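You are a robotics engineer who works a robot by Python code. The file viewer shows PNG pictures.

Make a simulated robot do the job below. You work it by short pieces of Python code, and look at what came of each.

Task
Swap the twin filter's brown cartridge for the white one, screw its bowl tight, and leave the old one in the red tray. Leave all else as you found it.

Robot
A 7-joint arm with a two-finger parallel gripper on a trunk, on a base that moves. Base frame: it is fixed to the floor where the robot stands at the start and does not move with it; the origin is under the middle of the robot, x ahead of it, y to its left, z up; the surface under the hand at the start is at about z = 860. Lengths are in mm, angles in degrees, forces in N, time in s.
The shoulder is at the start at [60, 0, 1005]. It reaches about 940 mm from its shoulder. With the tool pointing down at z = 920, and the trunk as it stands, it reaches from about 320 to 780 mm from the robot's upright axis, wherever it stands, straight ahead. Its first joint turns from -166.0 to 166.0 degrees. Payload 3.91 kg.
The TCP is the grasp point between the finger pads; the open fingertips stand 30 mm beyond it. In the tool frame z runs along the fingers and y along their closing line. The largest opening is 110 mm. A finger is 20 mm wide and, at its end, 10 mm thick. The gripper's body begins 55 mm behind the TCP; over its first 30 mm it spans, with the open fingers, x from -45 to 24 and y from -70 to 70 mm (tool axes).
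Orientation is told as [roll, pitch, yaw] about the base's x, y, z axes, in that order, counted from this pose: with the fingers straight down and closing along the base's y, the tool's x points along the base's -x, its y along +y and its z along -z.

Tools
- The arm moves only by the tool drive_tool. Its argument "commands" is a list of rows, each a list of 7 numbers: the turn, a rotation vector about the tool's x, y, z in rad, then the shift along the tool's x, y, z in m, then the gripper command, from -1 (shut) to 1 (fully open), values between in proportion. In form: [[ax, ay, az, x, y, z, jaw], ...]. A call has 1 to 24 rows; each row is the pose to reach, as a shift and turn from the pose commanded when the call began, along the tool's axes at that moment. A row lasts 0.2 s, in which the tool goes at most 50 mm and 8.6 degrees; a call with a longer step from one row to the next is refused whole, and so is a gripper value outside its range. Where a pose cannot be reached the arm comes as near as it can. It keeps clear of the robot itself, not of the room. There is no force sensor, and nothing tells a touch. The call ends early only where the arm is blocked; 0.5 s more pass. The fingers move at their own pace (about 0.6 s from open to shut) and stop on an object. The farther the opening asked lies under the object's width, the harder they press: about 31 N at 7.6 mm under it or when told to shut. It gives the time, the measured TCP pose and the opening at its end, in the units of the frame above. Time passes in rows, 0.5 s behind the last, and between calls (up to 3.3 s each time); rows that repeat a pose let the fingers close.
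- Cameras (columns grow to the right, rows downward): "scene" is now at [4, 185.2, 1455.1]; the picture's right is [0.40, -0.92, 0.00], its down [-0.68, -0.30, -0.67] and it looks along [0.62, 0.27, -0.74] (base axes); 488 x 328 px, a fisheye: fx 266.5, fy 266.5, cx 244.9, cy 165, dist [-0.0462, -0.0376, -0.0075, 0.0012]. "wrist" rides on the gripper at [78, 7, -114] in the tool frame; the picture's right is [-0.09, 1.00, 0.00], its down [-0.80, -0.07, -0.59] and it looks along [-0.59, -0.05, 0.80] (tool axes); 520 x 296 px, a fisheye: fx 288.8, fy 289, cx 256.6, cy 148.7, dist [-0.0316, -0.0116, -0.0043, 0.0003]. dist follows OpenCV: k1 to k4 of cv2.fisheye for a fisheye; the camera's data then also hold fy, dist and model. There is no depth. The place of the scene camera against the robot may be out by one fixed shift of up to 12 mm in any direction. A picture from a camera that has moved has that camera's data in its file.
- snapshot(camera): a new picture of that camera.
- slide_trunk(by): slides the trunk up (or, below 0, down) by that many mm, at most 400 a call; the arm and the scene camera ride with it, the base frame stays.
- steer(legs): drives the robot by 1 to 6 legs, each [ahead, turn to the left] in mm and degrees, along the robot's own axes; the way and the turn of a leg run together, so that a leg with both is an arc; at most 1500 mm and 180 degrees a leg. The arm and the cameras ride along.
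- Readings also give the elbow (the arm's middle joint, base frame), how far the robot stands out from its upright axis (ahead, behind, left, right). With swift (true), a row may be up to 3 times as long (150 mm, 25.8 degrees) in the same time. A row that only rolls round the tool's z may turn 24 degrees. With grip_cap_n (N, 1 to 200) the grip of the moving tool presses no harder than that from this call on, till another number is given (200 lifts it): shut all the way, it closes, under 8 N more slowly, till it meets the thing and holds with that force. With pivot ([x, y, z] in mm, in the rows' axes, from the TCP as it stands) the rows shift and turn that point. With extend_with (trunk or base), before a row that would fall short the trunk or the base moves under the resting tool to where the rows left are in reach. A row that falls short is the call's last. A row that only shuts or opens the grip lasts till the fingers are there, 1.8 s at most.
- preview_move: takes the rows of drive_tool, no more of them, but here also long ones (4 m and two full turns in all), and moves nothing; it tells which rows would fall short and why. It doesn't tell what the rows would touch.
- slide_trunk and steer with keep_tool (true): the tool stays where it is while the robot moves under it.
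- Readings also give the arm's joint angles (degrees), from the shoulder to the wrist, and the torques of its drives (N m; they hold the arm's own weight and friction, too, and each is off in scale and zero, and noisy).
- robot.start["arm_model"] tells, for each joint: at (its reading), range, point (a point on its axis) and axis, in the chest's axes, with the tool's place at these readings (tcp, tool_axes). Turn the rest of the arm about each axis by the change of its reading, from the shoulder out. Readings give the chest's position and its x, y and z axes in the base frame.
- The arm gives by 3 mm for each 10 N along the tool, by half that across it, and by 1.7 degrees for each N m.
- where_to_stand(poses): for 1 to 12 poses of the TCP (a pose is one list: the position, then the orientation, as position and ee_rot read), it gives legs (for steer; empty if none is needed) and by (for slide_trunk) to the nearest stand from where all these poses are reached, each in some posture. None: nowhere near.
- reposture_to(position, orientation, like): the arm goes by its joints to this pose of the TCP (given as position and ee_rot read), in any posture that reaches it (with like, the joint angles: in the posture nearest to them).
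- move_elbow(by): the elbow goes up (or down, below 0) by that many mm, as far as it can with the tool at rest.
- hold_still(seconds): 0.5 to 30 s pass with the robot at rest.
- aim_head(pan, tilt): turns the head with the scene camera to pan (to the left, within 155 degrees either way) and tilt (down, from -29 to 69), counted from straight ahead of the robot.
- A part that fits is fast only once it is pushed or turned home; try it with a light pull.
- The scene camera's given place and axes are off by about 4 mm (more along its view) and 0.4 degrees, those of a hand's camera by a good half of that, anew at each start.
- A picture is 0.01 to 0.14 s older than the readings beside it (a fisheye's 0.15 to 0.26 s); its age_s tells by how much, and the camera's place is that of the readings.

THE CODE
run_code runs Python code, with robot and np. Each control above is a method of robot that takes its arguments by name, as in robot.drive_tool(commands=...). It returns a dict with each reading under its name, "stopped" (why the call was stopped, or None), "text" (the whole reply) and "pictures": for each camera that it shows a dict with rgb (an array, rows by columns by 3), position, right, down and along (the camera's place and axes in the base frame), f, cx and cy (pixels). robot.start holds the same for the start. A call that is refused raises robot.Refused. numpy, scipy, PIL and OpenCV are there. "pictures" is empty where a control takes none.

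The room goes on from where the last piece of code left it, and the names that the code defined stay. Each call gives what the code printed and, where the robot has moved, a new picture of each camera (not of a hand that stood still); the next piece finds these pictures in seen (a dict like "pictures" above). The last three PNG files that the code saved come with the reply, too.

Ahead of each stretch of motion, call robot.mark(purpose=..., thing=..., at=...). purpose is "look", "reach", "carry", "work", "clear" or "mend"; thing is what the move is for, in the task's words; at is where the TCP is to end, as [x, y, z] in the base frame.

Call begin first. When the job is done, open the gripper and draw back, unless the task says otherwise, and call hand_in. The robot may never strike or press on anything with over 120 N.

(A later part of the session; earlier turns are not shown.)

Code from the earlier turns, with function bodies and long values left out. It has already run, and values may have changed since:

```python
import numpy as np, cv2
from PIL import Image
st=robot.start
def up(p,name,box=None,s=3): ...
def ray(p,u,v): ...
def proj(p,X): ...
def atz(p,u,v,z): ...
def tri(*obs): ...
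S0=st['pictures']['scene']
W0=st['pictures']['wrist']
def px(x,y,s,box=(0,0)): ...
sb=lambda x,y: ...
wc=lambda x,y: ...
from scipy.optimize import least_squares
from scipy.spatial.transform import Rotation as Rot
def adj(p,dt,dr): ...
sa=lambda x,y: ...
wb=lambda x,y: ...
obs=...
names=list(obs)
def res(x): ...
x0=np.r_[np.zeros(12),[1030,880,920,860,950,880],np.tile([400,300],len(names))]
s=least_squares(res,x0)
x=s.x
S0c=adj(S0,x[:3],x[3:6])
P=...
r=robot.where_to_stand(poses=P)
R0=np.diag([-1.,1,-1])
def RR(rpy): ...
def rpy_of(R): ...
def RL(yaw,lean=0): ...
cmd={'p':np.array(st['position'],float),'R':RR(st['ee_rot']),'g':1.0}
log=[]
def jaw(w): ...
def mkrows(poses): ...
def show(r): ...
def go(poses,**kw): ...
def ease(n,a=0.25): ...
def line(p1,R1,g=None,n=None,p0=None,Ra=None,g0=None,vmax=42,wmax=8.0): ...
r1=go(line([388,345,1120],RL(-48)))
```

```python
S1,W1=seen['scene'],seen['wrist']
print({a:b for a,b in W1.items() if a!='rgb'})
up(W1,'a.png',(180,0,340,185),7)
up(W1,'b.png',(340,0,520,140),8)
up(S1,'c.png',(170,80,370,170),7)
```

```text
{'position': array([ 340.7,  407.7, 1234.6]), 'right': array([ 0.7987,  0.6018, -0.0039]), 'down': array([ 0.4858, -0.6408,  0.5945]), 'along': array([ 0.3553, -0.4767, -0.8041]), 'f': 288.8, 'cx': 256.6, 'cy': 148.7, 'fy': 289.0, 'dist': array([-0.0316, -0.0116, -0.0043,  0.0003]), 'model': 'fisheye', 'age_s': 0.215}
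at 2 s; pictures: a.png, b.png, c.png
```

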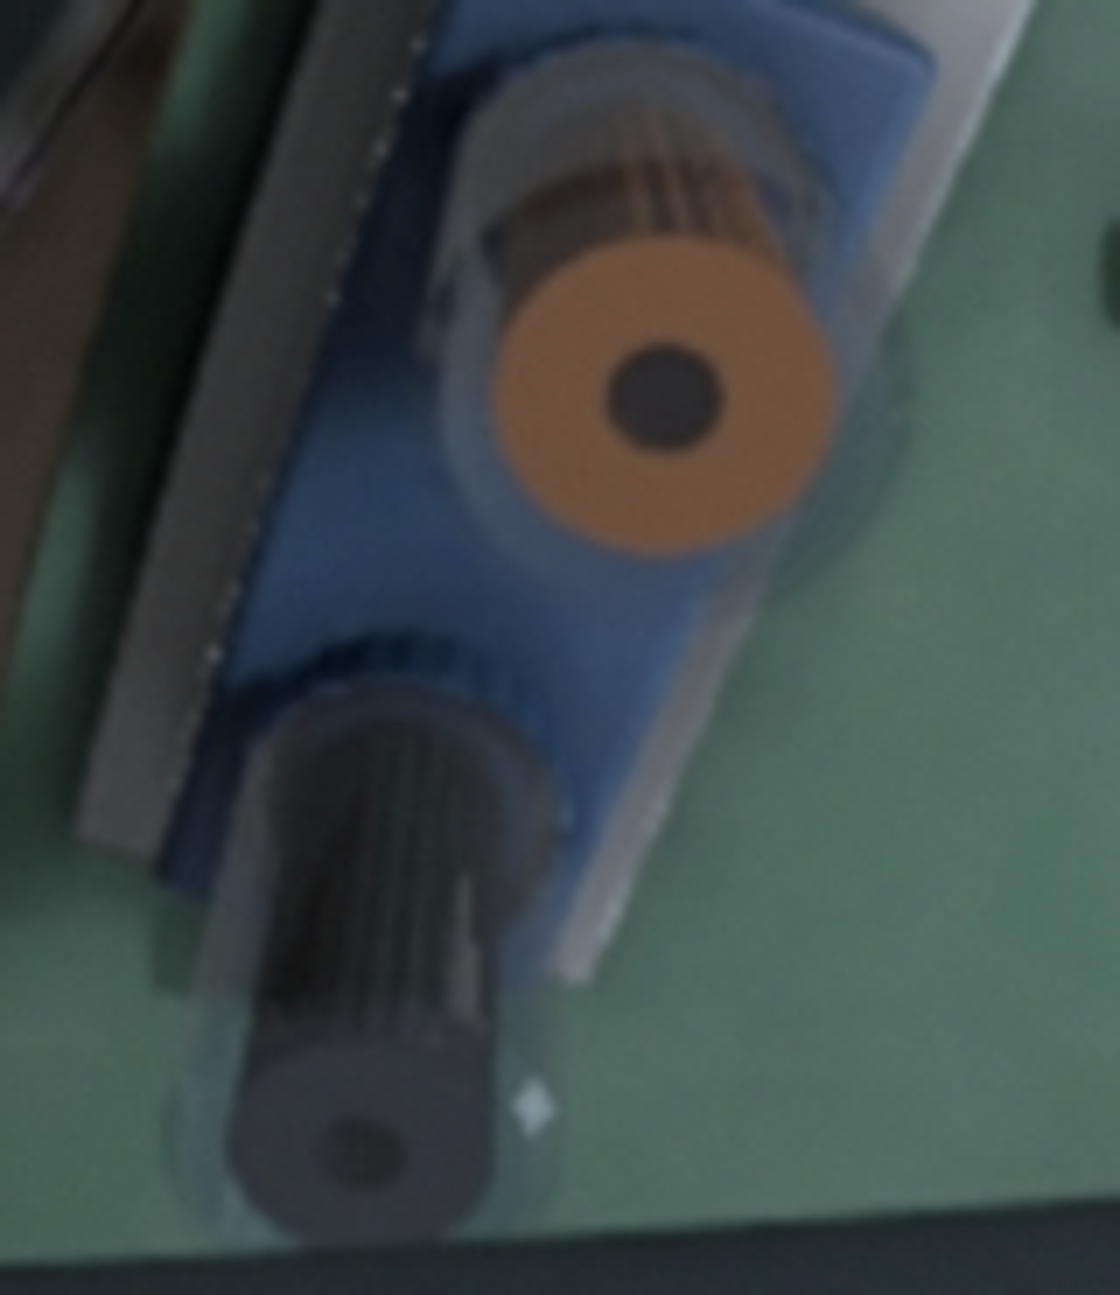

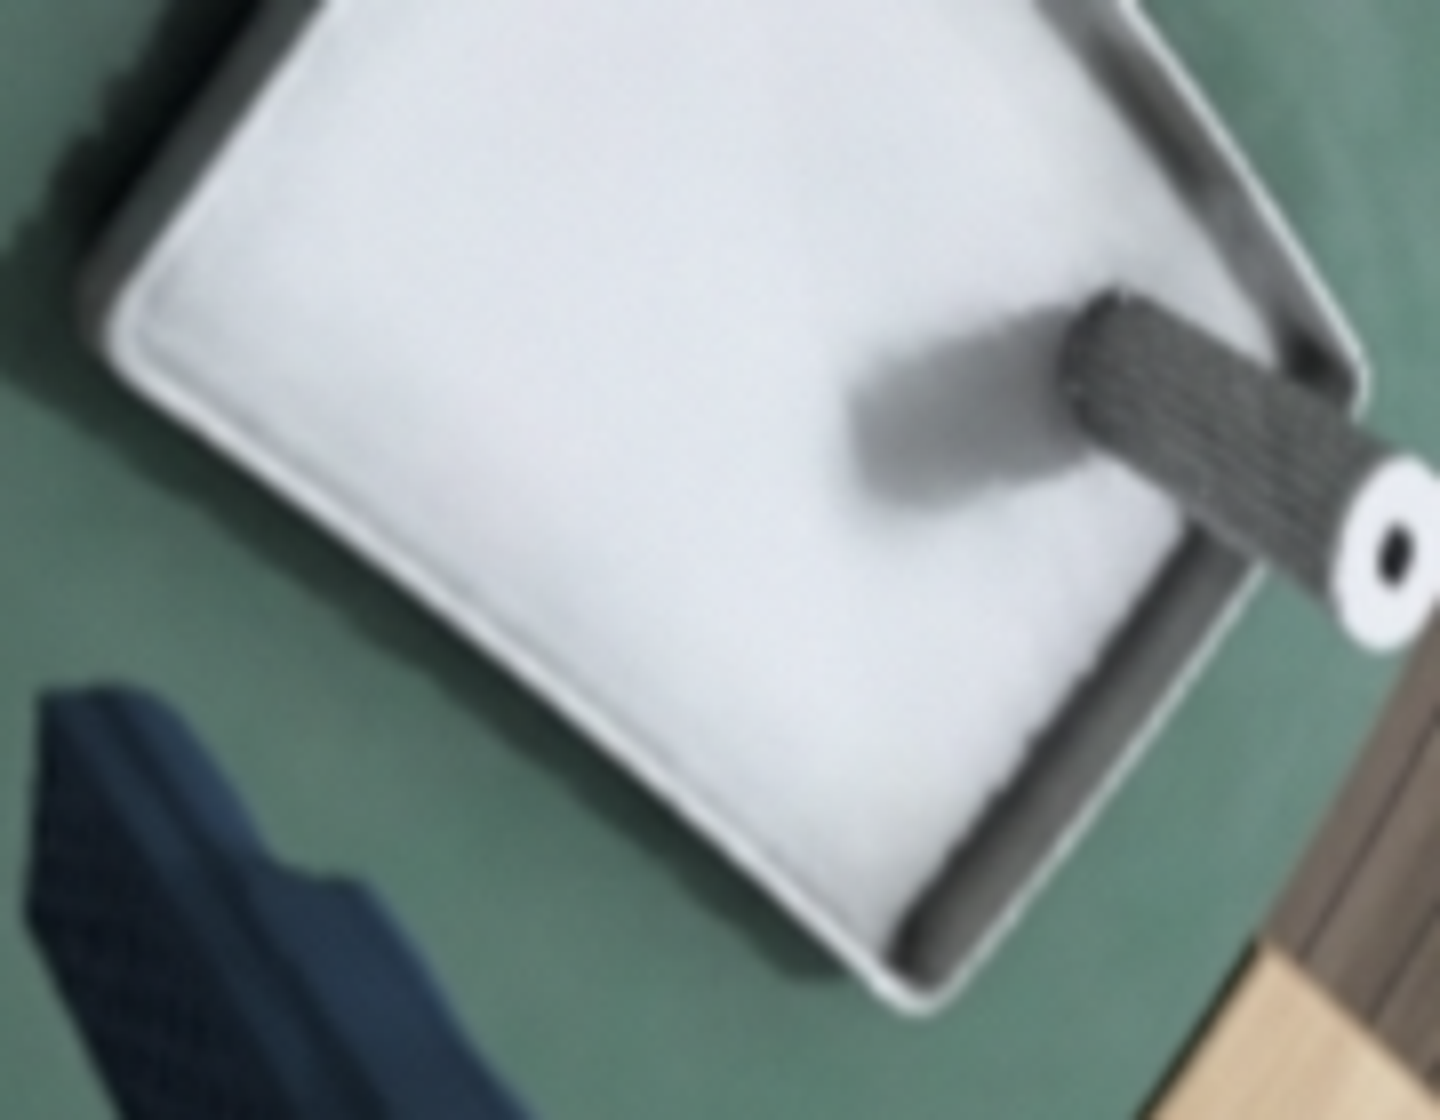

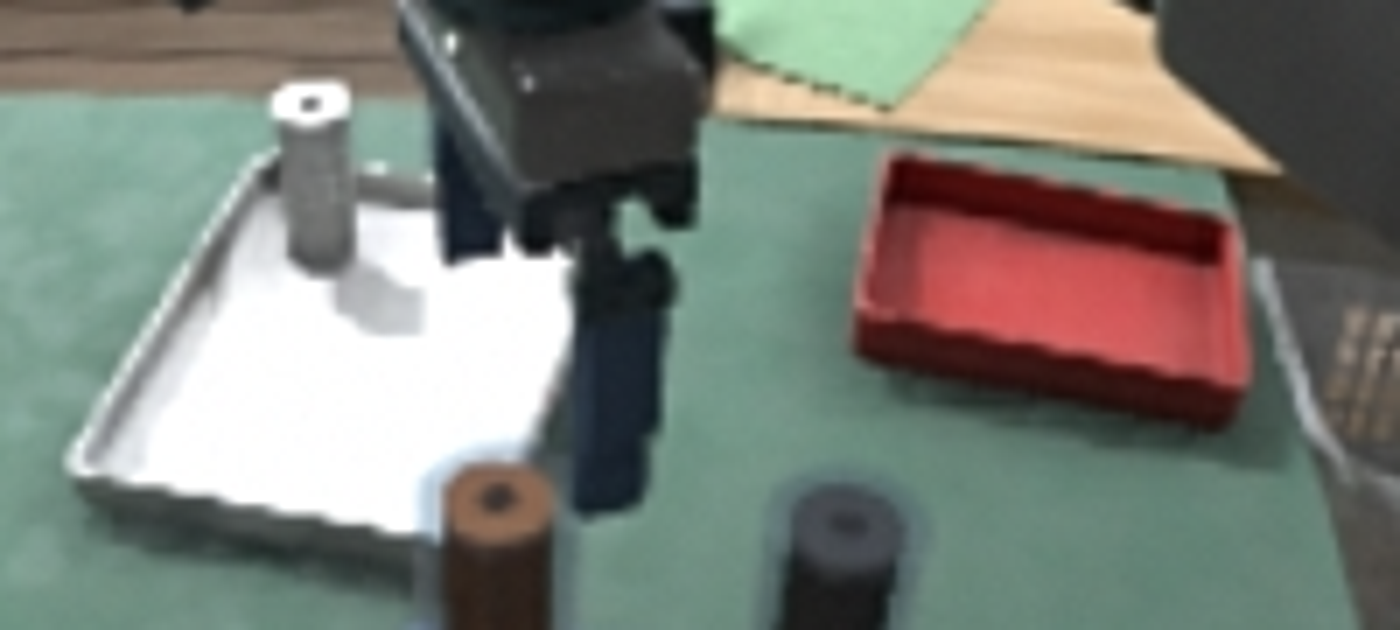

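```python
a1=lambda x,y:px(x,y,7,(180,0)); b1=lambda x,y:px(x,y,8,(340,0)); c1=lambda x,y:px(x,y,7,(170,80))
print('brown',tri((W1,*a1(665,397)),(W0,*wb(1262,782))),tri((W1,*a1(665,397)),(S0c,*sa(433,192))))
print('black',tri((W1,*a1(364,1155)),(W0,*wb(499,1043))),tri((W1,*a1(364,1155)),(S0c,*sa(1035,235))))
print('white',tri((W1,*b1(1395,553)),(W0,*wc(1331,650))),tri((W1,*b1(1395,553)),(S0c,*sb(266,88))))
print('pFR',tri((W1,*a1(75,835)),(W0,*wb(68,470))),'pBR',tri((W1,*a1(588,983)),(W0,*wb(300,918))))
for z in (1025,1030,1035): print(z,'cart dia',np.linalg.norm(atz(W1,*a1(493,395),z)-atz(W1,*a1(836,395),z)),'bowl dia',np.linalg.norm(atz(W1,*a1(437,395),z+5)-atz(W1,*a1(914,395),z+5)),'hole',np.linalg.norm(atz(W1,*a1(607,395),z)-atz(W1,*a1(723,395),z)))
for n,(a,b) in dict(FL=(858,305),FR=(1250,388),BR=(1238,215),BL=(888,152)).items(): print(n,atz(S0c,*c1(a,b),892).round(0))
print(atz(S0c,*c1(858,352),861),atz(S0c,*c1(1228,425),861))
```

```text
brown (array([ 395.8,  358. , 1016.5]), [1.8, 1.8]) (array([ 393.3,  359.3, 1027.9]), [2.7, 2.7])
black (array([ 431.1,  246.7, 1017. ]), [2.2, 2.2]) (array([ 428.9,  251.1, 1024.7]), [3.4, 3.4])
white (array([681.6, 582.4, 949. ]), [1.4, 1.4]) (array([637.8, 560. , 985.1]), [0.9, 0.9])
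pFR (array([392.7, 170.6, 864.2]), [2.6, 2.6]) pBR (array([505.8, 206. , 863.1]), [2.4, 2.4])
1025 cart dia 37.08968553598001 bowl dia 50.490032228934155 hole 12.51844267272547
1030 cart dia 36.20491250315611 bowl dia 49.256160473583826 hole 12.21981570057074
1035 cart dia 35.32013947033213 bowl dia 48.022288718233575 hole 11.921188728416007
FL [709. 307. 892.]
FR [734. 111. 892.]
BR [881. 133. 892.]
BL [846. 327. 892.]
[711.47013563 303.95742807 861.        ] [739.61536206 115.04802482 861.        ]
at 2 s; pictures: none, as the robot has not moved
```

```python
r2=go(line([395,358,1085],RL(-116),g=jaw(84)))
```

```text
t 4.8 pos [392.7, 358.1, 1086.4] rot [0.0, -0.2, -115.9] w 84.2 stopped None
  err [-2.3  0.1  1.4] rerr [-0.2  0.1  0.1] q [-51.3, 16.7, -5.4, 90.6, 1.6, 73.0, 161.7] tau [-0.39, -15.05, -0.14, -7.82, 0.09, -0.18, 0.07] elbow [155.2, 110.7, 1358.5]
at 5 s; pictures: scene, wrist
```

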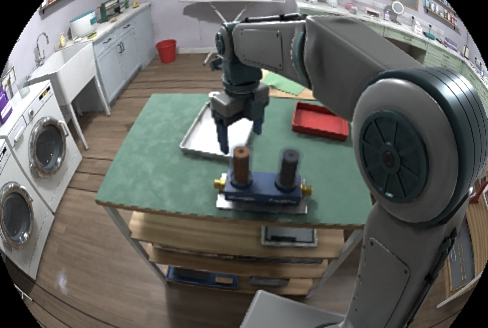

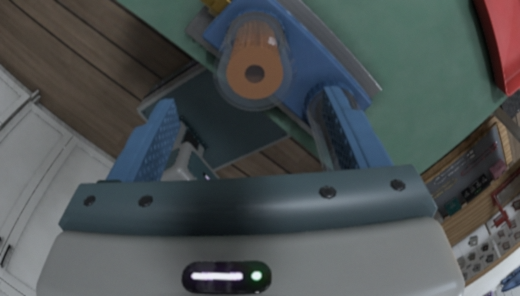

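```python
S2,W2=seen['scene'],seen['wrist']
print({a:b for a,b in W2.items() if a!='rgb'})
rs=robot.snapshot(camera='wrist');print(rs['text']);print({a:b for a,b in rs['pictures']['wrist'].items() if a!='rgb'})
up(W2,'a.png',(180,0,400,150),7)
up(S2,'b.png',(190,80,330,220),8)
def blob(p,u,v,r=12,thr=None):
    g=p['rgb'][:,:,0].astype(float);u0,v0=int(round(u)),int(round(v))
    sub=g[v0-r:v0+r+1,u0-r:u0+r+1];yy,xx=np.mgrid[-r:r+1,-r:r+1]
    m=(xx**2+yy**2)<=r*r;lo=sub[r-1:r+2,r-1:r+2].mean();hi=np.median(sub[m&((xx**2+yy**2)>(r-2)**2)])
    w=np.clip(((hi-sub)/(hi-lo)-.15)/.7,0,1)*m
    return u0+(w*xx).sum()/w.sum(),v0+(w*yy).sum()/w.sum(),2*np.sqrt(w.sum()/np.pi)
print(blob(W1,*a1(665,397),13),a1(665,397),blob(W2,255,73,15))
```

```text
{'position': array([ 433.4,  426.1, 1199.5]), 'right': array([ 8.569e-01, -5.154e-01, -8.000e-04]), 'down': array([-0.4126, -0.687 ,  0.5982]), 'along': array([-0.3088, -0.5123, -0.8013]), 'f': 288.8, 'cx': 256.6, 'cy': 148.7, 'fy': 289.0, 'dist': array([-0.0316, -0.0116, -0.0043,  0.0003]), 'model': 'fisheye', 'age_s': 0.236}
taken
{'position': array([ 433.4,  426.1, 1199.5]), 'right': array([ 8.569e-01, -5.154e-01, -8.000e-04]), 'down': array([-0.4126, -0.687 ,  0.5982]), 'along': array([-0.3088, -0.5123, -0.8013]), 'f': 288.8, 'cx': 256.6, 'cy': 148.7, 'fy': 289.0, 'dist': array([-0.0316, -0.0116, -0.0043,  0.0003]), 'model': 'fisheye', 'age_s': 0.236}
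(np.float64(274.4705404450724), np.float64(56.40070646414694), np.float64(16.045785274700744)) (274.57142857142856, 56.285714285714285) (np.float64(254.39366993000067), np.float64(72.97132544740144), np.float64(18.135084880984273))
at 5 s; pictures: a.png, b.png
```

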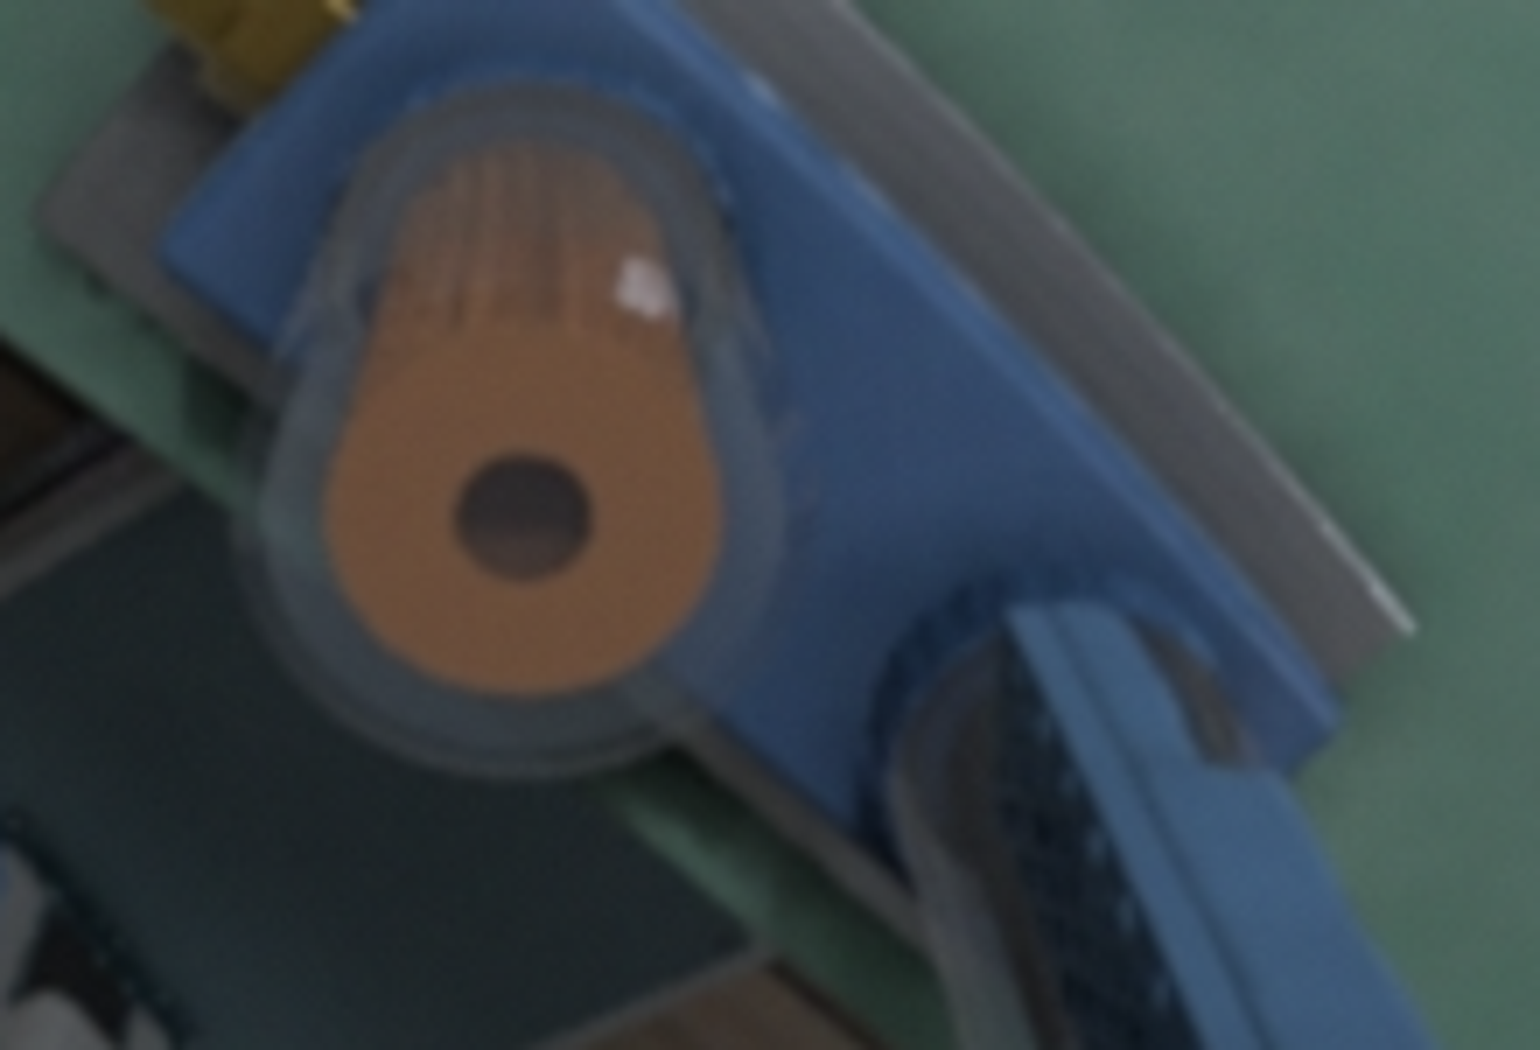

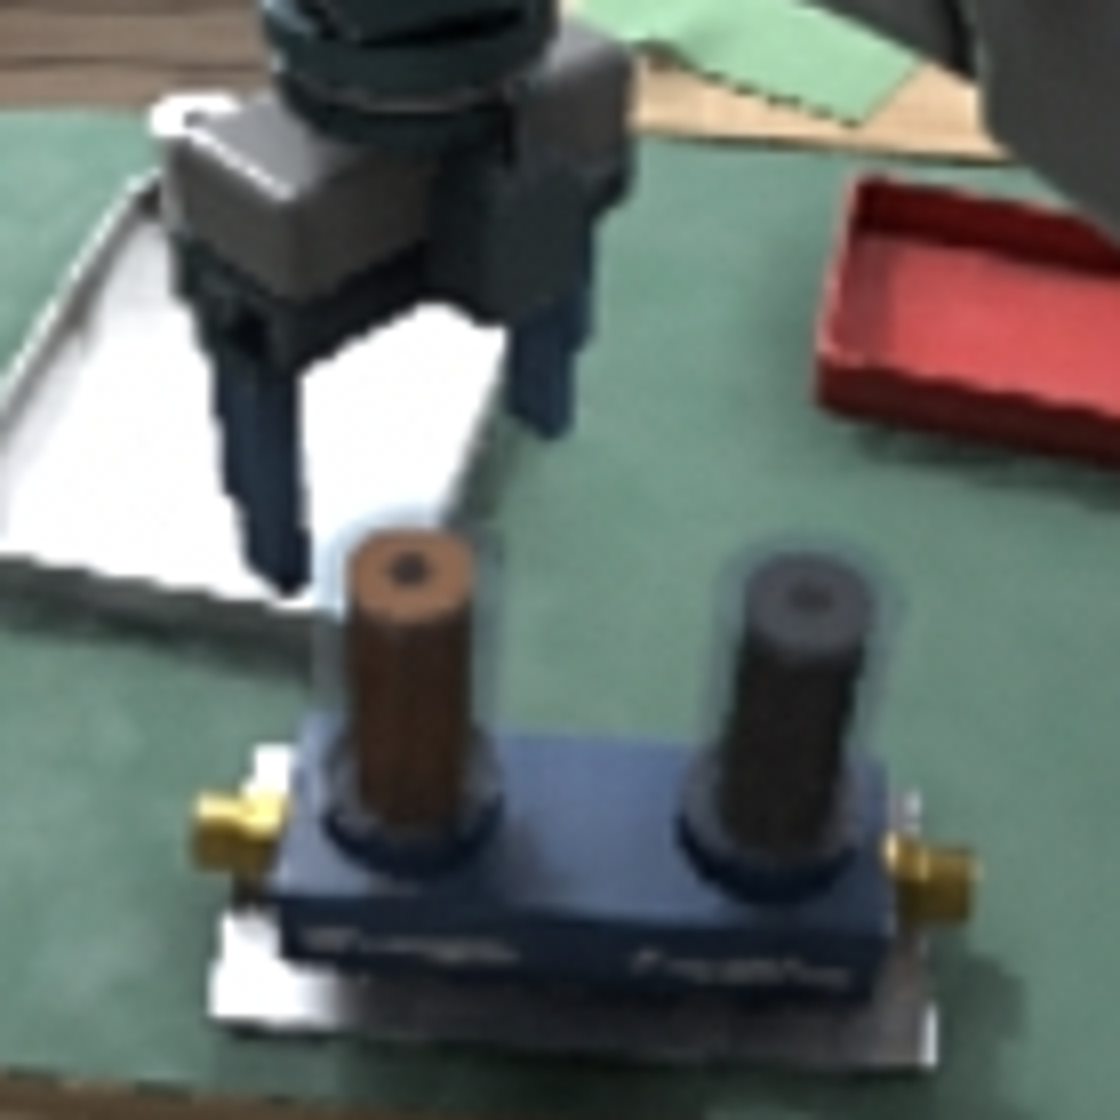

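```python
a2=lambda x,y:px(x,y,7,(180,0))
def adjc(p,e):
    # e: shift (3) and turn (3) in the camera's own axes
    C=np.array([p['right'],p['down'],p['along']]).T
    U,_,Vt=np.linalg.svd(C);C=U@Vt
    q=dict(p);q['position']=np.array(p['position'])+C@e[:3]
    C2=C@Rot.from_rotvec(np.radians(e[3:6])).as_matrix()
    q['right'],q['down'],q['along']=C2.T
    return q
views={'W0':W0,'W1':W1,'W2':W2}
rd={'W0':st,'W1':r1,'W2':r2}
O={ 'brown':{'S':sa(433,192),'W0':wb(1262,782),'W1':(274.47,56.40),'W2':(254.39,72.97)},
 'black':{'S':sa(1035,235),'W0':wb(499,1043),'W1':a1(364,1155)},
 'white':{'S':sb(266,88),'W0':wc(1331,650),'W1':b1(1395,553)},
 'pFL':{'S':sa(135,862),'W0':wb(1180,87),'W2':a2(30,215)},
 'pFR':{'S':sa(1222,935),'W0':wb(68,470),'W1':a1(75,835)},
 'pBR':{'S':sa(1200,525),'W0':wb(300,918),'W1':a1(588,983),'W2':a2(1416,632)},
 'bFL':{'S':sa(232,680),'W0':wb(1200,270),'W2':a2(155,252)},
 'bFR':{'S':sa(1160,745),'W0':wb(194,600),'W1':a1(155,880)},
 'tFR':{'S':px(1127,671,3),'W0':wc(314,314)}}
sig={'brown':.3,'black':.4,'white':.4}
fing=[('W0',[10,55.15,30],wb(985,600)),('W0',[-10,55.15,30],wb(970,795)),('W0',[10,-55.15,30],wc(460,305)),('W0',[-10,-55.15,30],wc(484,385)),('W2',[10,42.1,30],a2(1008,605))]
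def ba(verbose=True):
    pn=list(O);vn=list(views);nv=len(vn)
    def cams(x):
        c={'S':adj(S0,x[:3],x[3:6])}
        for i,v in enumerate(vn): c[v]=adjc(adj(views[v],x[14+6*i:17+6*i],x[17+6*i:20+6*i]),x[6:12])
        return c
    k=14+6*nv
    def f(x):
        c=cams(x);r=[];P={n:x[k+3*i:k+3*i+3] for i,n in enumerate(pn)}
        for n in pn:
            for v,uv in O[n].items(): r+=list((proj(c[v],P[n])[0]-uv)/(max(sig.get(n,.8),.5) if v=='S' else sig.get(n,.8)))
        for v,t,uv in fing:
            t=np.array(t,float)+[np.sign(t[0])*x[12],0,x[13]]
            r+=list((proj(adjc(views[v],x[6:12]),np.array(rd[v]['position'])+RR(rd[v]['ee_rot'])@t)[0]-uv)/1.0)
        r+=list(x[:3]/8)+list(x[3:6]/.3)+list(x[6:9]/2)+list(x[9:12]/.25)+[x[12]/1,x[13]/1]
        for i in range(nv): r+=list(x[14+6*i:17+6*i]/.4)+list(x[17+6*i:20+6*i]/.08)
        r+=[(P['brown'][2]-P['black'][2])/.7,(P['pFL'][2]-P['pFR'][2])/.5,(P['pBR'][2]-P['pFR'][2])/.5,(P['bFL'][2]-P['bFR'][2])/.5,(P['tFR'][2]-860)/5]
        return np.array(r)
    x0=np.r_[np.zeros(k),np.concatenate([tri(*[((S0 if v=='S' else views[v]),*uv) for v,uv in O[n].items()])[0] for n in pn])]
    s=least_squares(f,x0);x=s.x;sd=np.sqrt(np.diag(np.linalg.inv(s.jac.T@s.jac)))
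    print('scene',x[:6].round(2),'hand',x[6:12].round(2),sd[6:12].round(2),x[12:14].round(2),'cost',round(2*s.cost,1),'dof',len(s.fun)-len(x))
    for i,n in enumerate(pn): print(n,x[k+3*i:k+3*i+3].round(1),sd[k+3*i:k+3*i+3].round(1))
    if verbose: print(s.fun.round(1))
    return x,cams(x),{n:x[k+3*i:k+3*i+3] for i,n in enumerate(pn)}
xb,C,PT=ba()
z=PT['brown'][2]
print('cart',np.linalg.norm(atz(C['W2'],*a2(325,515),z)-atz(C['W2'],*a2(723,515),z)),'bowl',np.linalg.norm(atz(C['W2'],*a2(228,520),z+5)-atz(C['W2'],*a2(820,520),z+5)))
for dz in (0,4,8,12): print(dz,atz(C['W2'],*a2(522,780),z+dz)-PT['brown'],atz(C['W2'],*a2(228,530),z+dz)-PT['brown'])
```

```text
scene [ 1.41 -2.75 -7.36  0.06  0.01 -0.48] hand [ 3.5   2.23  1.46  0.04  0.26 -0.17] [0.53 0.73 0.98 0.17 0.15 0.15] [-0.66 -0.03] cost 41.5 dof 44
brown [ 397.9  360.6 1019.8] [0.4 0.4 1.3]
black [ 433.6  251.  1019.7] [0.6 0.6 1.4]
white [673.7 580.2 957.4] [5.4 3.6 4.8]
pFL [325.  401.2 869.9] [1.  1.1 2.5]
pFR [395.7 176.1 870. ] [1.1 1.3 2.5]
pBR [505.5 210.9 870.2] [1.2 1.2 2.6]
bFL [351.7 388.7 911.5] [0.9 0.9 2.3]
bFR [408.4 202.9 911.5] [1.1 1.1 2.3]
tFR [435.4 -24.2 861.1] [2.8 3.2 4.2]
[-0.2  0.7 -0.3  0.7  0.3 -1.3  0.5  0.6  0.3  0.1  0.5 -0.9  0.3  0.9
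  1.  -0.2  0.   0.2  0.  -0.4 -0.  -0.5  0.4  0.2 -0.   0.6 -0.1  0.2
  0.4 -0.1 -0.2  0.5 -0.   0.2 -0.4 -0.4 -1.4  0.9  0.2 -2.  -0.5 -0.9
 -0.4 -0.8  0.3 -0.2 -0.7  0.   0.2 -0.7  0.2  1.1  0.3  0.   0.2 -0.1
 -1.4  0.6 -1.3  1.2  0.2 -0.4 -0.2 -0.4  0.7  0.   0.2 -0.3 -0.9  0.2
  0.  -1.6  1.8  1.1  0.7  0.1  1.  -0.7 -0.7 -0.  -0.3  0.3 -0.4  0.6
  0.7 -0.2 -0.4  0.8  0.3 -0.4  0.2  0.5  0.7 -1.1  0.1 -0.3 -0.5  0.7
  0.2 -0.2  0.3  0.1  0.2]
cart 37.891011256349785 bowl 55.06562547735314
0 [-15.16663419 -24.8261283    0.        ] [-25.0434486   13.61431944   0.        ]
4 [-13.99799919 -22.91699336   4.        ] [-23.65524225  14.66888519   4.        ]
8 [-12.8293642  -21.00785842   8.        ] [-22.2670359   15.72345094   8.        ]
12 [-11.66072921 -19.09872348  12.        ] [-20.87882955  16.77801668  12.        ]
at 5 s; pictures: none, as the robot has not moved
```

```python
AX=np.array([398.3,360.3])
ps=line([*AX,1003],RL(-118),g=jaw(72),n=6)
ps+=[(ps[-1][0],ps[-1][1],-1)]
r3=go(ps)
```

```text
t 7.3 pos [398.4, 359.7, 1003.6] rot [0.2, -0.1, -117.8] w 57.0 stopped None
  err [ 0.1 -0.6  0.6] rerr [-0.2 -0.1  0.2] q [-51.3, 20.8, -5.6, 98.5, 2.1, 60.9, 162.9] tau [-0.76, -15.93, 0.55, -6.34, 0.31, 0.44, 0.07] elbow [166.4, 129.5, 1348.1]
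at 7 s; pictures: scene, wrist
```

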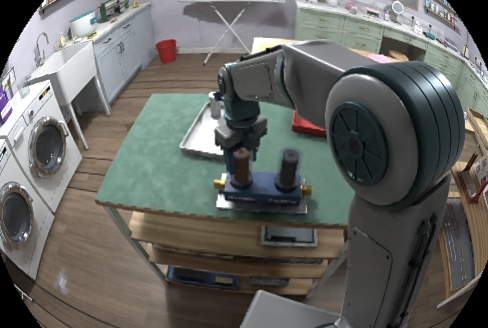

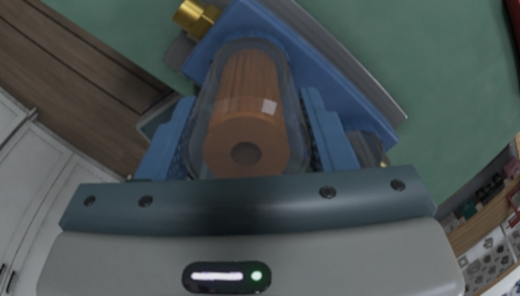

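```python
S3,W3=seen['scene'],seen['wrist'];print(W3['position'])
up(W3,'a.png',(140,0,410,190),5.5)
up(S3,'b.png',(190,100,330,220),8)
AM=st['arm_model']
def fk(q):
    pts=np.array(AM['point'],float);ax=np.array(AM['axis'],float);ax/=np.linalg.norm(ax,axis=1)[:,None]
    T=np.eye(3);t=np.zeros(3);P=[];A=[]
    for i in range(7):
        P.append(T@pts[i]+t);A.append(T@ax[i])
        Ri=Rot.from_rotvec(ax[i]*np.radians(q[i]-AM['at'][i])).as_matrix()
        t=T@(pts[i]-Ri@pts[i])+t;T=T@Ri
    return T@np.array(AM['tcp'])+t,T@np.array(AM['tool_axes']).T,np.array(P),np.array(A)
for r in (st,r1,r2,r3): print(fk(r['joint angles'])[0]+r['chest position'],r['position'])
```

```text
[ 440.5  426.9 1117. ]
[ 339.46485151  233.95565346 1136.50673456] [339.5, 234.1, 1135.7]
[ 388.403558    344.77581808 1121.2095839 ] [388.8, 346.2, 1120.6]
[ 394.66630258  357.71327208 1086.14632083] [392.7, 358.1, 1086.4]
[ 398.63108784  359.33188794 1004.68506853] [398.4, 359.7, 1003.6]
at 7 s; pictures: a.png, b.png
```

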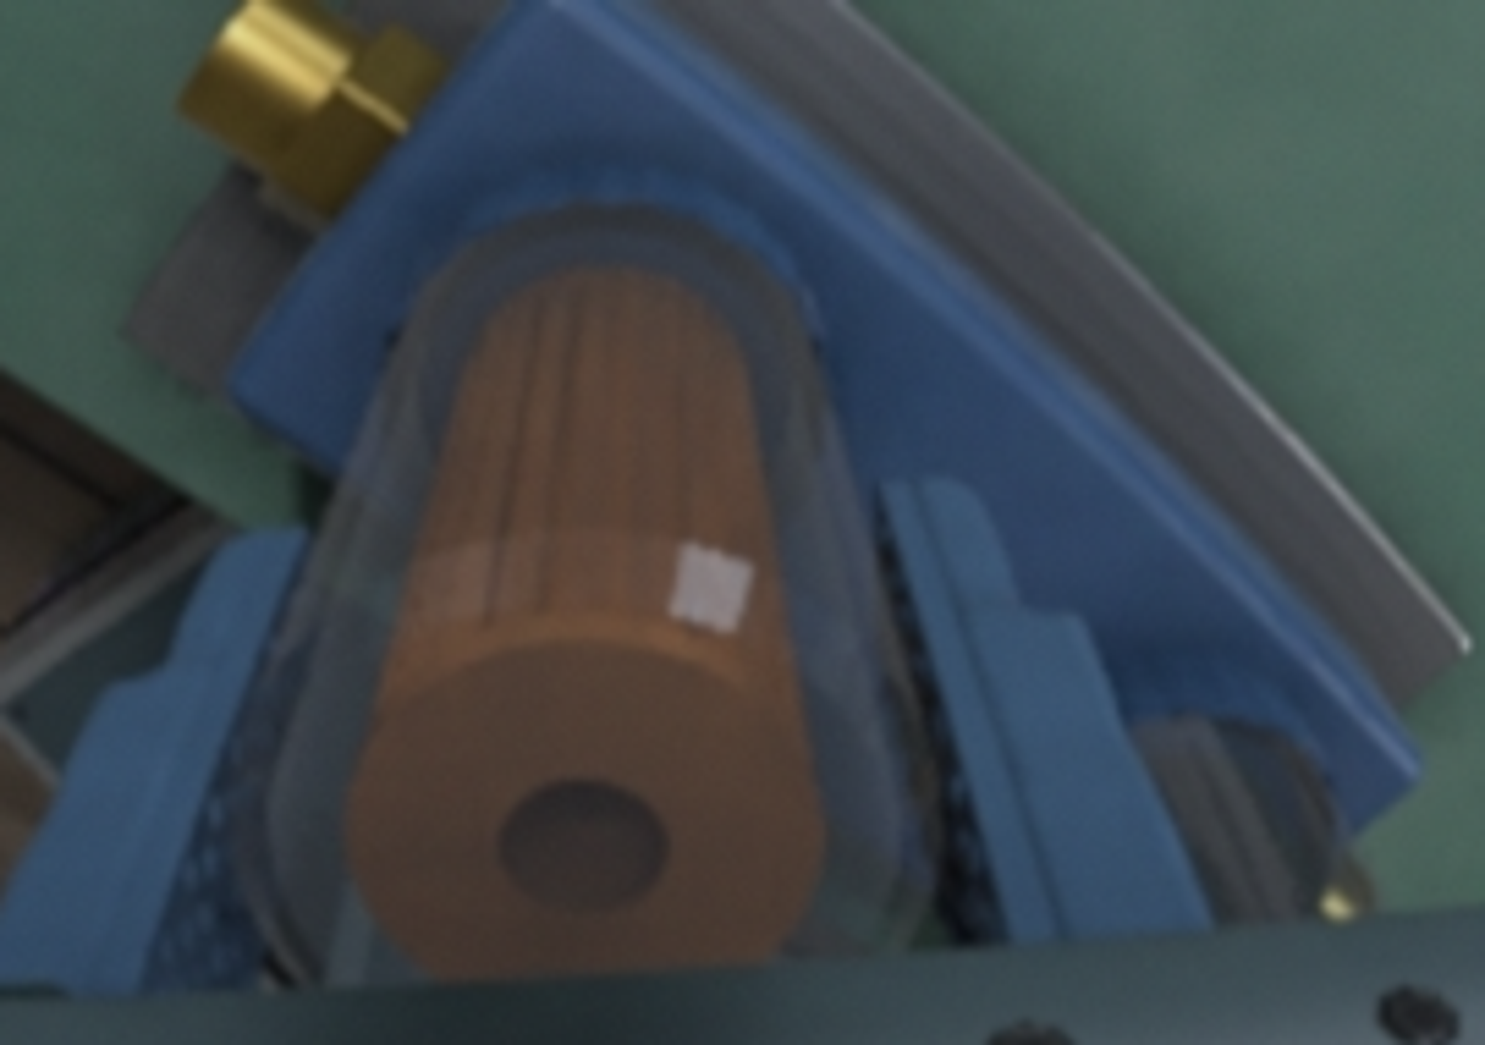

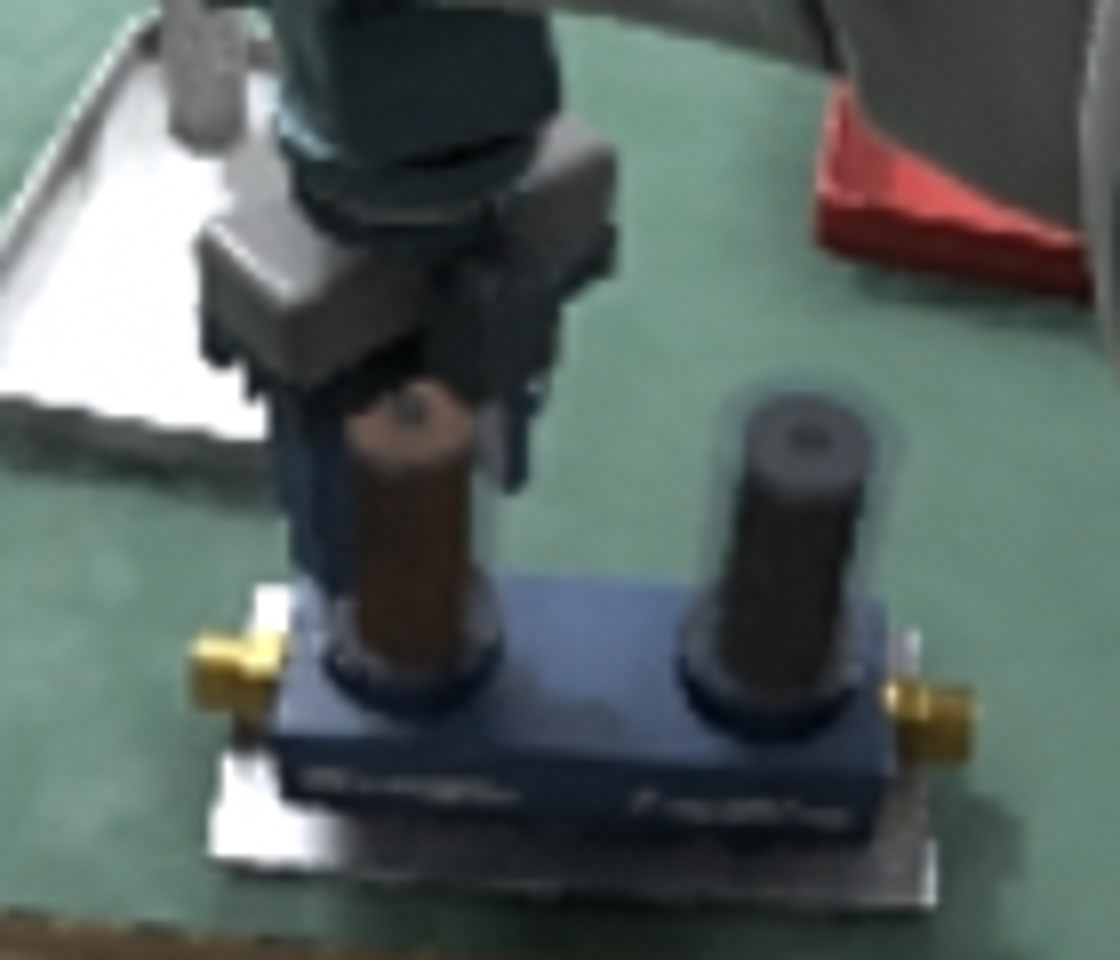

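```python
cur={'yaw':-118.}
def turn(y1,z1=None,n=None,g=None,xy=None,a=0.25):
    y0=cur['yaw'];p0=cmd['p'].copy();p1=p0.copy()
    if z1 is not None:p1[2]=z1
    if xy is not None:p1[:2]=xy
    g=cmd['g'] if g is None else g
    cur['yaw']=y1
    return [(p0+(p1-p0)*s,RL(y0+(y1-y0)*s),g) for s in ease(n,a)]
robot.mark(purpose='work',thing='bowl of the brown cartridge: unscrew',at=[398,360,1006])
r4=go(turn(-78,1003.4,n=8))
print(fk(r4['joint angles'])[0]+r4['chest position'])
```

```text
t 9.2 pos [398.5, 359.3, 1003.6] rot [0.1, -0.2, -78.3] w 57.0 stopped None
  err [ 0.2 -1.   0.2] rerr [-0.2 -0.1 -0.3] q [-45.8, 20.8, 1.4, 98.4, -0.8, 60.8, 125.8] tau [-2.06, -15.66, 2.68, -7.11, 0.68, 0.12, 0.08] elbow [177.1, 124.0, 1345.7]
[ 399.34100445  359.65115849 1004.63187862]
at 9 s; pictures: scene, wrist
```

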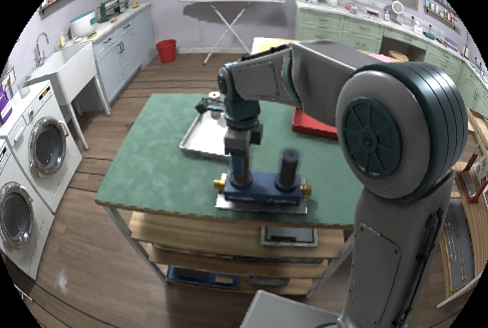

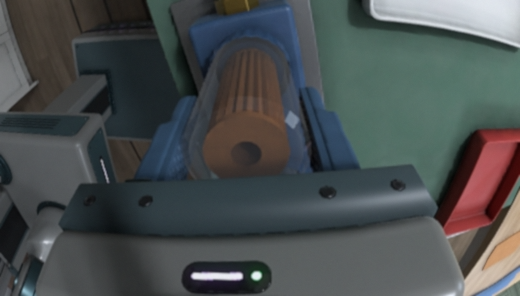

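```python
S4,W4=seen['scene'],seen['wrist']
ps=turn(62,1005.2,n=12,a=.2)
try:
    r5=go(ps)
    print(fk(r5['joint angles'])[0]+r5['chest position'])
except robot.Refused as e:
    print('refused',e);cur['yaw']=-78
```

```text
t 11.9 pos [400.4, 362.9, 1006.0] rot [0.2, -0.1, 61.7] w 57.0 stopped None
  err [2.1 2.6 0.8] rerr [ 0.2  0.1 -0.3] q [-25.9, 22.7, 27.0, 98.1, -11.3, 61.7, -5.3] tau [-0.78, -15.62, 3.03, -4.21, 0.43, 1.54, 0.03] elbow [213.5, 91.6, 1343.0]
[ 398.93360514  362.47942139 1005.85290892]
at 12 s; pictures: scene, wrist
```

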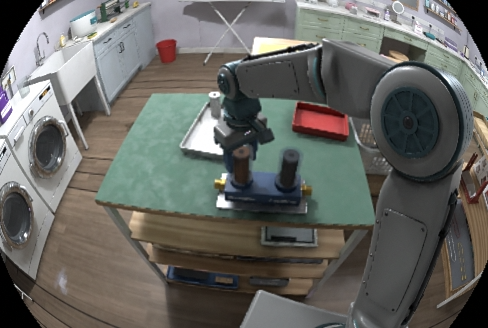

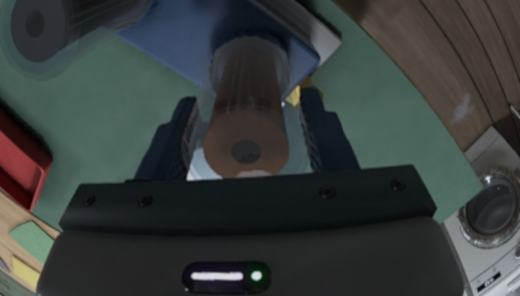

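```python
S5,W5=seen['scene'],seen['wrist']
AX=np.array([398.9,361.1])
def screw(y1,z1,n,e=0.,a=.2,g=None):
    y0=cur['yaw'];p0=cmd['p'].copy();g=cmd['g'] if g is None else g
    c=lambda y:AX+e*np.array([np.cos(np.radians(y)),np.sin(np.radians(y))])
    d0=p0[:2]-c(y0);out=[]
    for s in ease(n,a):
        y=y0+(y1-y0)*s
        out.append((np.array([*(c(y)+d0*max(0,1-3*s)),p0[2]+(z1-p0[2])*s]),RL(y),g))
    cur['yaw']=y1
    return out
def fkp(r): return (fk(r['joint angles'])[0]+r['chest position']).round(1)
r6=go(screw(210,1009.0,12,e=1.8));print(fkp(r6),cmd['p'],r6['text'].split('\n')[7])
```

```text
t 14.7 pos [396.5, 361.2, 1007.8] rot [0.1, -0.2, -149.9] w 57.0 stopped None
  err [-0.8  1.  -1.2] rerr [-0.2  0.1  0.1] q [-4.5, 31.6, 58.8, 98.2, -29.1, 67.1, -138.7] tau [-0.64, -17.04, 7.37, -8.35, 0.43, 0.16, 0.03] elbow [273.0, 48.1, 1318.8]
[ 397.2  360.9 1007.5] [ 397.34115427  360.2        1009.        ] joints allow a turn about the tool's z of: [340.0, -60.0]
at 15 s; pictures: scene, wrist
```

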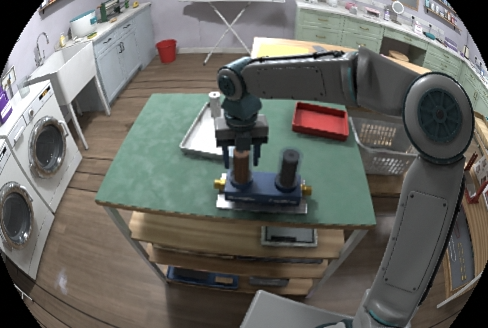

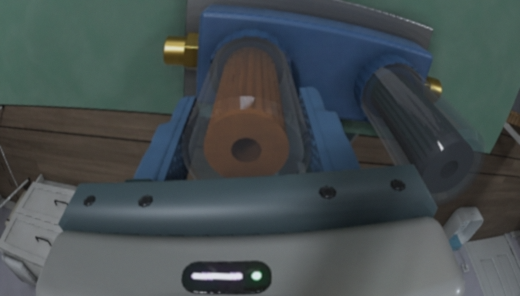

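```python
S6,W6=seen['scene'],seen['wrist']
r7=go(screw(246,1010.0,4,e=1.5));print(fkp(r7),cmd['p'],r7['text'].split('\n')[7])
up(W6,'a.png',(140,0,500,200),4)
```

```text
t 15.8 pos [397.4, 359.9, 1008.1] rot [0.1, -0.3, -113.8] w 57.0 stopped None
  err [-0.9  0.2 -1.9] rerr [-0.3  0.   0.2] q [0.6, 37.5, 69.1, 98.2, -37.1, 71.0, -168.5] tau [0.03, -18.64, 9.27, -9.98, -0.09, -0.48, 0.03] elbow [302.3, 31.6, 1295.9]
[ 399.2  361.2 1006.9] [ 398.28989504  359.72968181 1010.        ] joints allow a turn about the tool's z of: [360.0, -20.0]
at 16 s; pictures: scene, wrist, a.png
```

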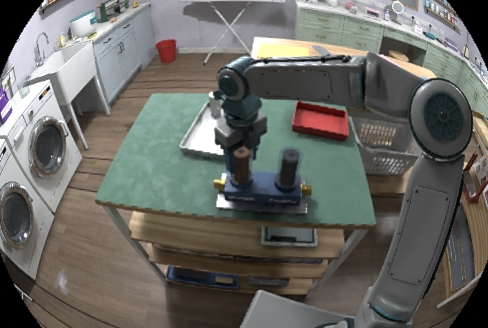

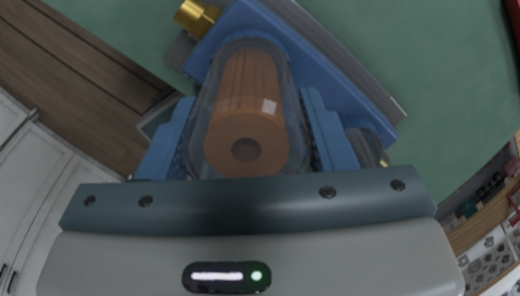

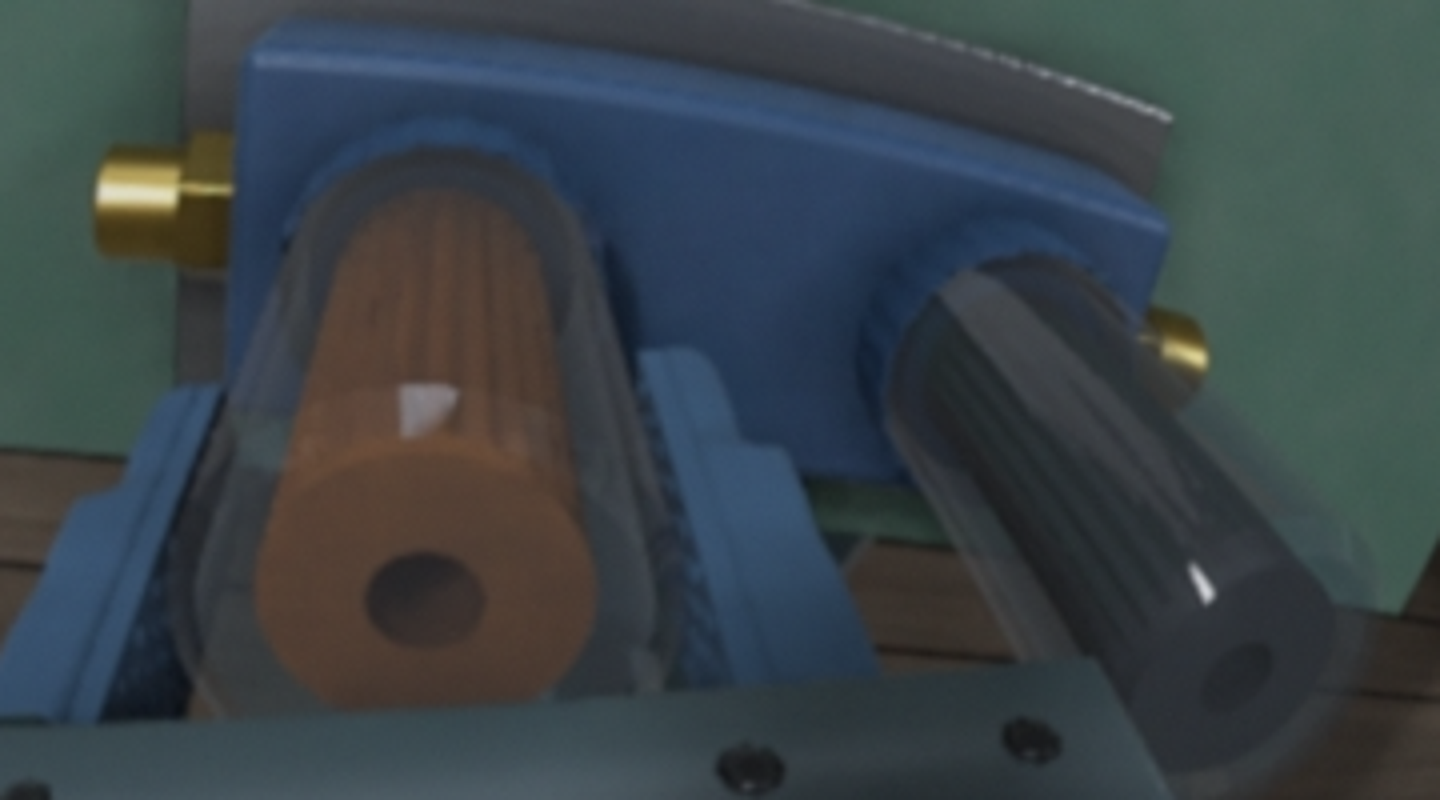

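```python
S7,W7=seen['scene'],seen['wrist']
def hole(p,u,v,r=20):
    im=p['rgb'].astype(float);g=(im[:,:,0]-im[:,:,2])/(im.sum(2)+1)
    g=cv2.GaussianBlur(g,(0,0),0.8)
    for it in range(3):
        pts=[]
        for t in np.linspace(0,2*np.pi,48,endpoint=False):
            rr=np.arange(r*.45,r,.1);xs=(u+rr*np.cos(t)).astype(np.float32);ys=(v+.9*rr*np.sin(t)).astype(np.float32)
            vals=cv2.remap(im[:,:,0].astype(np.float32),xs[None],ys[None],cv2.INTER_CUBIC)[0]
            d=np.convolve(np.gradient(vals),np.hanning(21),'same');i=np.argmax(d);pts.append((xs[i],ys[i]))
        (u,v),(a,b),ang=cv2.fitEllipse(np.array(pts,np.float32))
    return u,v,a,b
for n,W,r in(('W3',W3,r3),('W4',W4,r4),('W5',W5,r5),('W6',W6,r6),('W7',W7,r7)):
    h=hole(W,246,152);views[n]=W;rd[n]=r;O['brown'][n]=h[:2];print(n,np.round(h,2),W['position'])
O['pBR']['W3']=px(1470,648,5.5,(140,0));O['pFL']['W3']=px(118,332,5.5,(140,0));O['bFL']['W3']=px(226,388,5.5,(140,0))
O['pBR']['W6']=px(1172,118,4,(140,0));O['black']['W6']=px(1237,678,4,(140,0))
fing+=[('W3',[10,28.5,30],px(880,482,5.5,(140,0))),('W3',[10,-28.5,30],px(308,528,5.5,(140,0)))]
xb,C,PT=ba(False)
print(xb[14:14+6*len(views)].reshape(-1,6).round(2))
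```

```text
W3 [245.57 153.5   24.45  31.01] [ 440.5  426.9 1117. ]
W4 [245.59 153.1   23.86  30.95] [ 390.   437.7 1116.8]
W5 [245.64 151.51  23.94  30.67] [ 355.5  298.4 1118.9]
W6 [245.95 149.78  24.32  30.18] [ 468.2  394.3 1119.7]
W7 [245.75 149.46  24.03  30.06] [ 435.6  429.7 1119.6]
scene [ 0.29 -2.36 -7.08  0.12 -0.06 -0.47] hand [ 3.33  1.93  0.45  0.    0.4  -0.06] [0.36 0.68 0.9  0.13 0.12 0.13] [-0.37  0.11] cost 81.1 dof 68
brown [ 398.2  361.9 1020. ] [0.2 0.2 1. ]
black [ 433.6  252.1 1019.7] [0.4 0.5 1.1]
white [674.  581.7 959.2] [4.8 3.1 3.9]
pFL [325.2 402.2 869.2] [0.8 0.7 1.7]
pFR [396.2 177.2 869.2] [1.  1.1 1.7]
pBR [507.1 212.1 869.2] [0.8 1.  1.7]
bFL [352.2 389.6 911.5] [0.6 0.6 1.6]
bFR [408.7 204.1 911.4] [1.  1.  1.7]
tFR [435.5 -23.1 860.9] [2.8 3.1 4.2]
[[ 0.    0.28 -0.18  0.05  0.02  0.  ]
 [-0.04  0.61  0.03  0.02  0.01  0.05]
 [ 0.04  0.15 -0.1   0.06 -0.02  0.06]
 [ 0.03 -0.21  0.31  0.01  0.01 -0.  ]
 [-0.24  0.09 -0.08  0.01  0.02 -0.01]
 [-0.   -0.62 -0.38 -0.06  0.01 -0.02]
 [ 0.23  0.09  0.17 -0.05  0.   -0.02]
 [-0.02 -0.39  0.26 -0.04  0.01  0.01]]
at 16 s; pictures: none, as the robot has not moved
```

```python
AX=np.array([398.5,361.7]);total=364.
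def regrip(y1,z,n=19,w=74,a=.15):
    p=np.array([*AX,z]);ps=[(p,cmd['R'],cmd['g']),(p,cmd['R'],jaw(w))]
    y0=cur['yaw']
    ps+=[(p,RL(y0+(y1-y0)*s),jaw(w)) for s in ease(n,a)]
    ps+=[(p,RL(y1),-1)]
    cur['yaw']=y1
    return ps
robot.mark(purpose='reach',thing='bowl: grip anew for the next turn',at=[398.5,361.7,1006])
r8=go(regrip(-114,1006.0));print(fkp(r8),cmd['p'],r8['text'].split('\n')[7])
```

```text
t 21.6 pos [399.3, 362.0, 1006.4] rot [0.0, -0.2, -114.2] w 56.7 stopped None
  err [0.8 0.3 0.4] rerr [-0.2  0.1 -0.2] q [-49.9, 20.9, -3.8, 97.7, 1.4, 61.5, 159.9] tau [-1.76, -15.88, 1.59, -7.02, 0.53, 0.28, 0.16] elbow [171.0, 129.9, 1344.0]
[ 400.2  362.9 1006.9] [ 398.5  361.7 1006. ] joints allow a turn about the tool's z of: [20.0, -360.0]
at 22 s; pictures: scene, wrist
```

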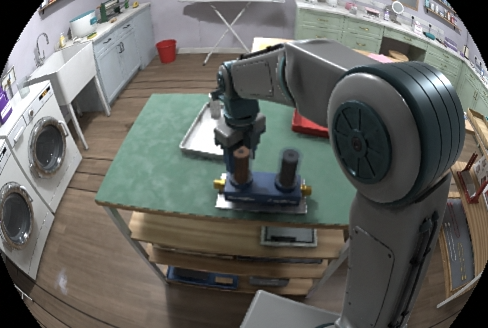

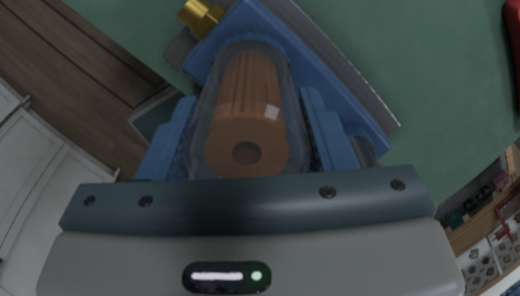

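```python
S8,W8=seen['scene'],seen['wrist']
W8b=robot.snapshot(camera='wrist')['pictures']['wrist']
def wc_(W): return adjc(W,xb[6:12])
def over(p,pts,name,box=None,s=3,cam=None):
    im=Image.fromarray(p['rgb']);b=box or (0,0,im.width,im.height);im=im.crop(b);im=np.array(im.resize((int(im.width*s),int(im.height*s)),Image.BICUBIC))
    for u,v in proj(cam or p,pts): cv2.circle(im,(int(round((u-b[0]+.5)*s-.5)),int(round((v-b[1]+.5)*s-.5))),2,(255,0,0),-1)
    Image.fromarray(im).save(name)
pts=np.array([PT[k] for k in('brown','pFL','pBR','bFL')])
print(W7['position'],W8['position'],W7['along'],W8['along'],W7['right'],W8['right'],hole(W8,246,152),hole(W8b,246,152))
over(W7,pts,'a.png',(140,0,420,190),4,wc_(W7));over(W8,pts,'b.png',(140,0,420,190),4,wc_(W8));over(W8b,pts,'c.png',(140,0,420,190),4,wc_(W8b))
```

```text
[ 435.6  429.7 1119.6] [ 436.8  431.5 1120.6] [-0.2859 -0.5228 -0.8031] [-0.2917 -0.5202 -0.8027] [ 0.8759 -0.4827  0.0025] [ 8.721e-01 -4.893e-01  1.000e-04] (246.22877502441406, 152.81588745117188, 23.53330421447754, 30.07766342163086) (246.22042846679688, 152.76954650878906, 23.453433990478516, 30.23971939086914)
at 22 s; pictures: a.png, b.png, c.png
```

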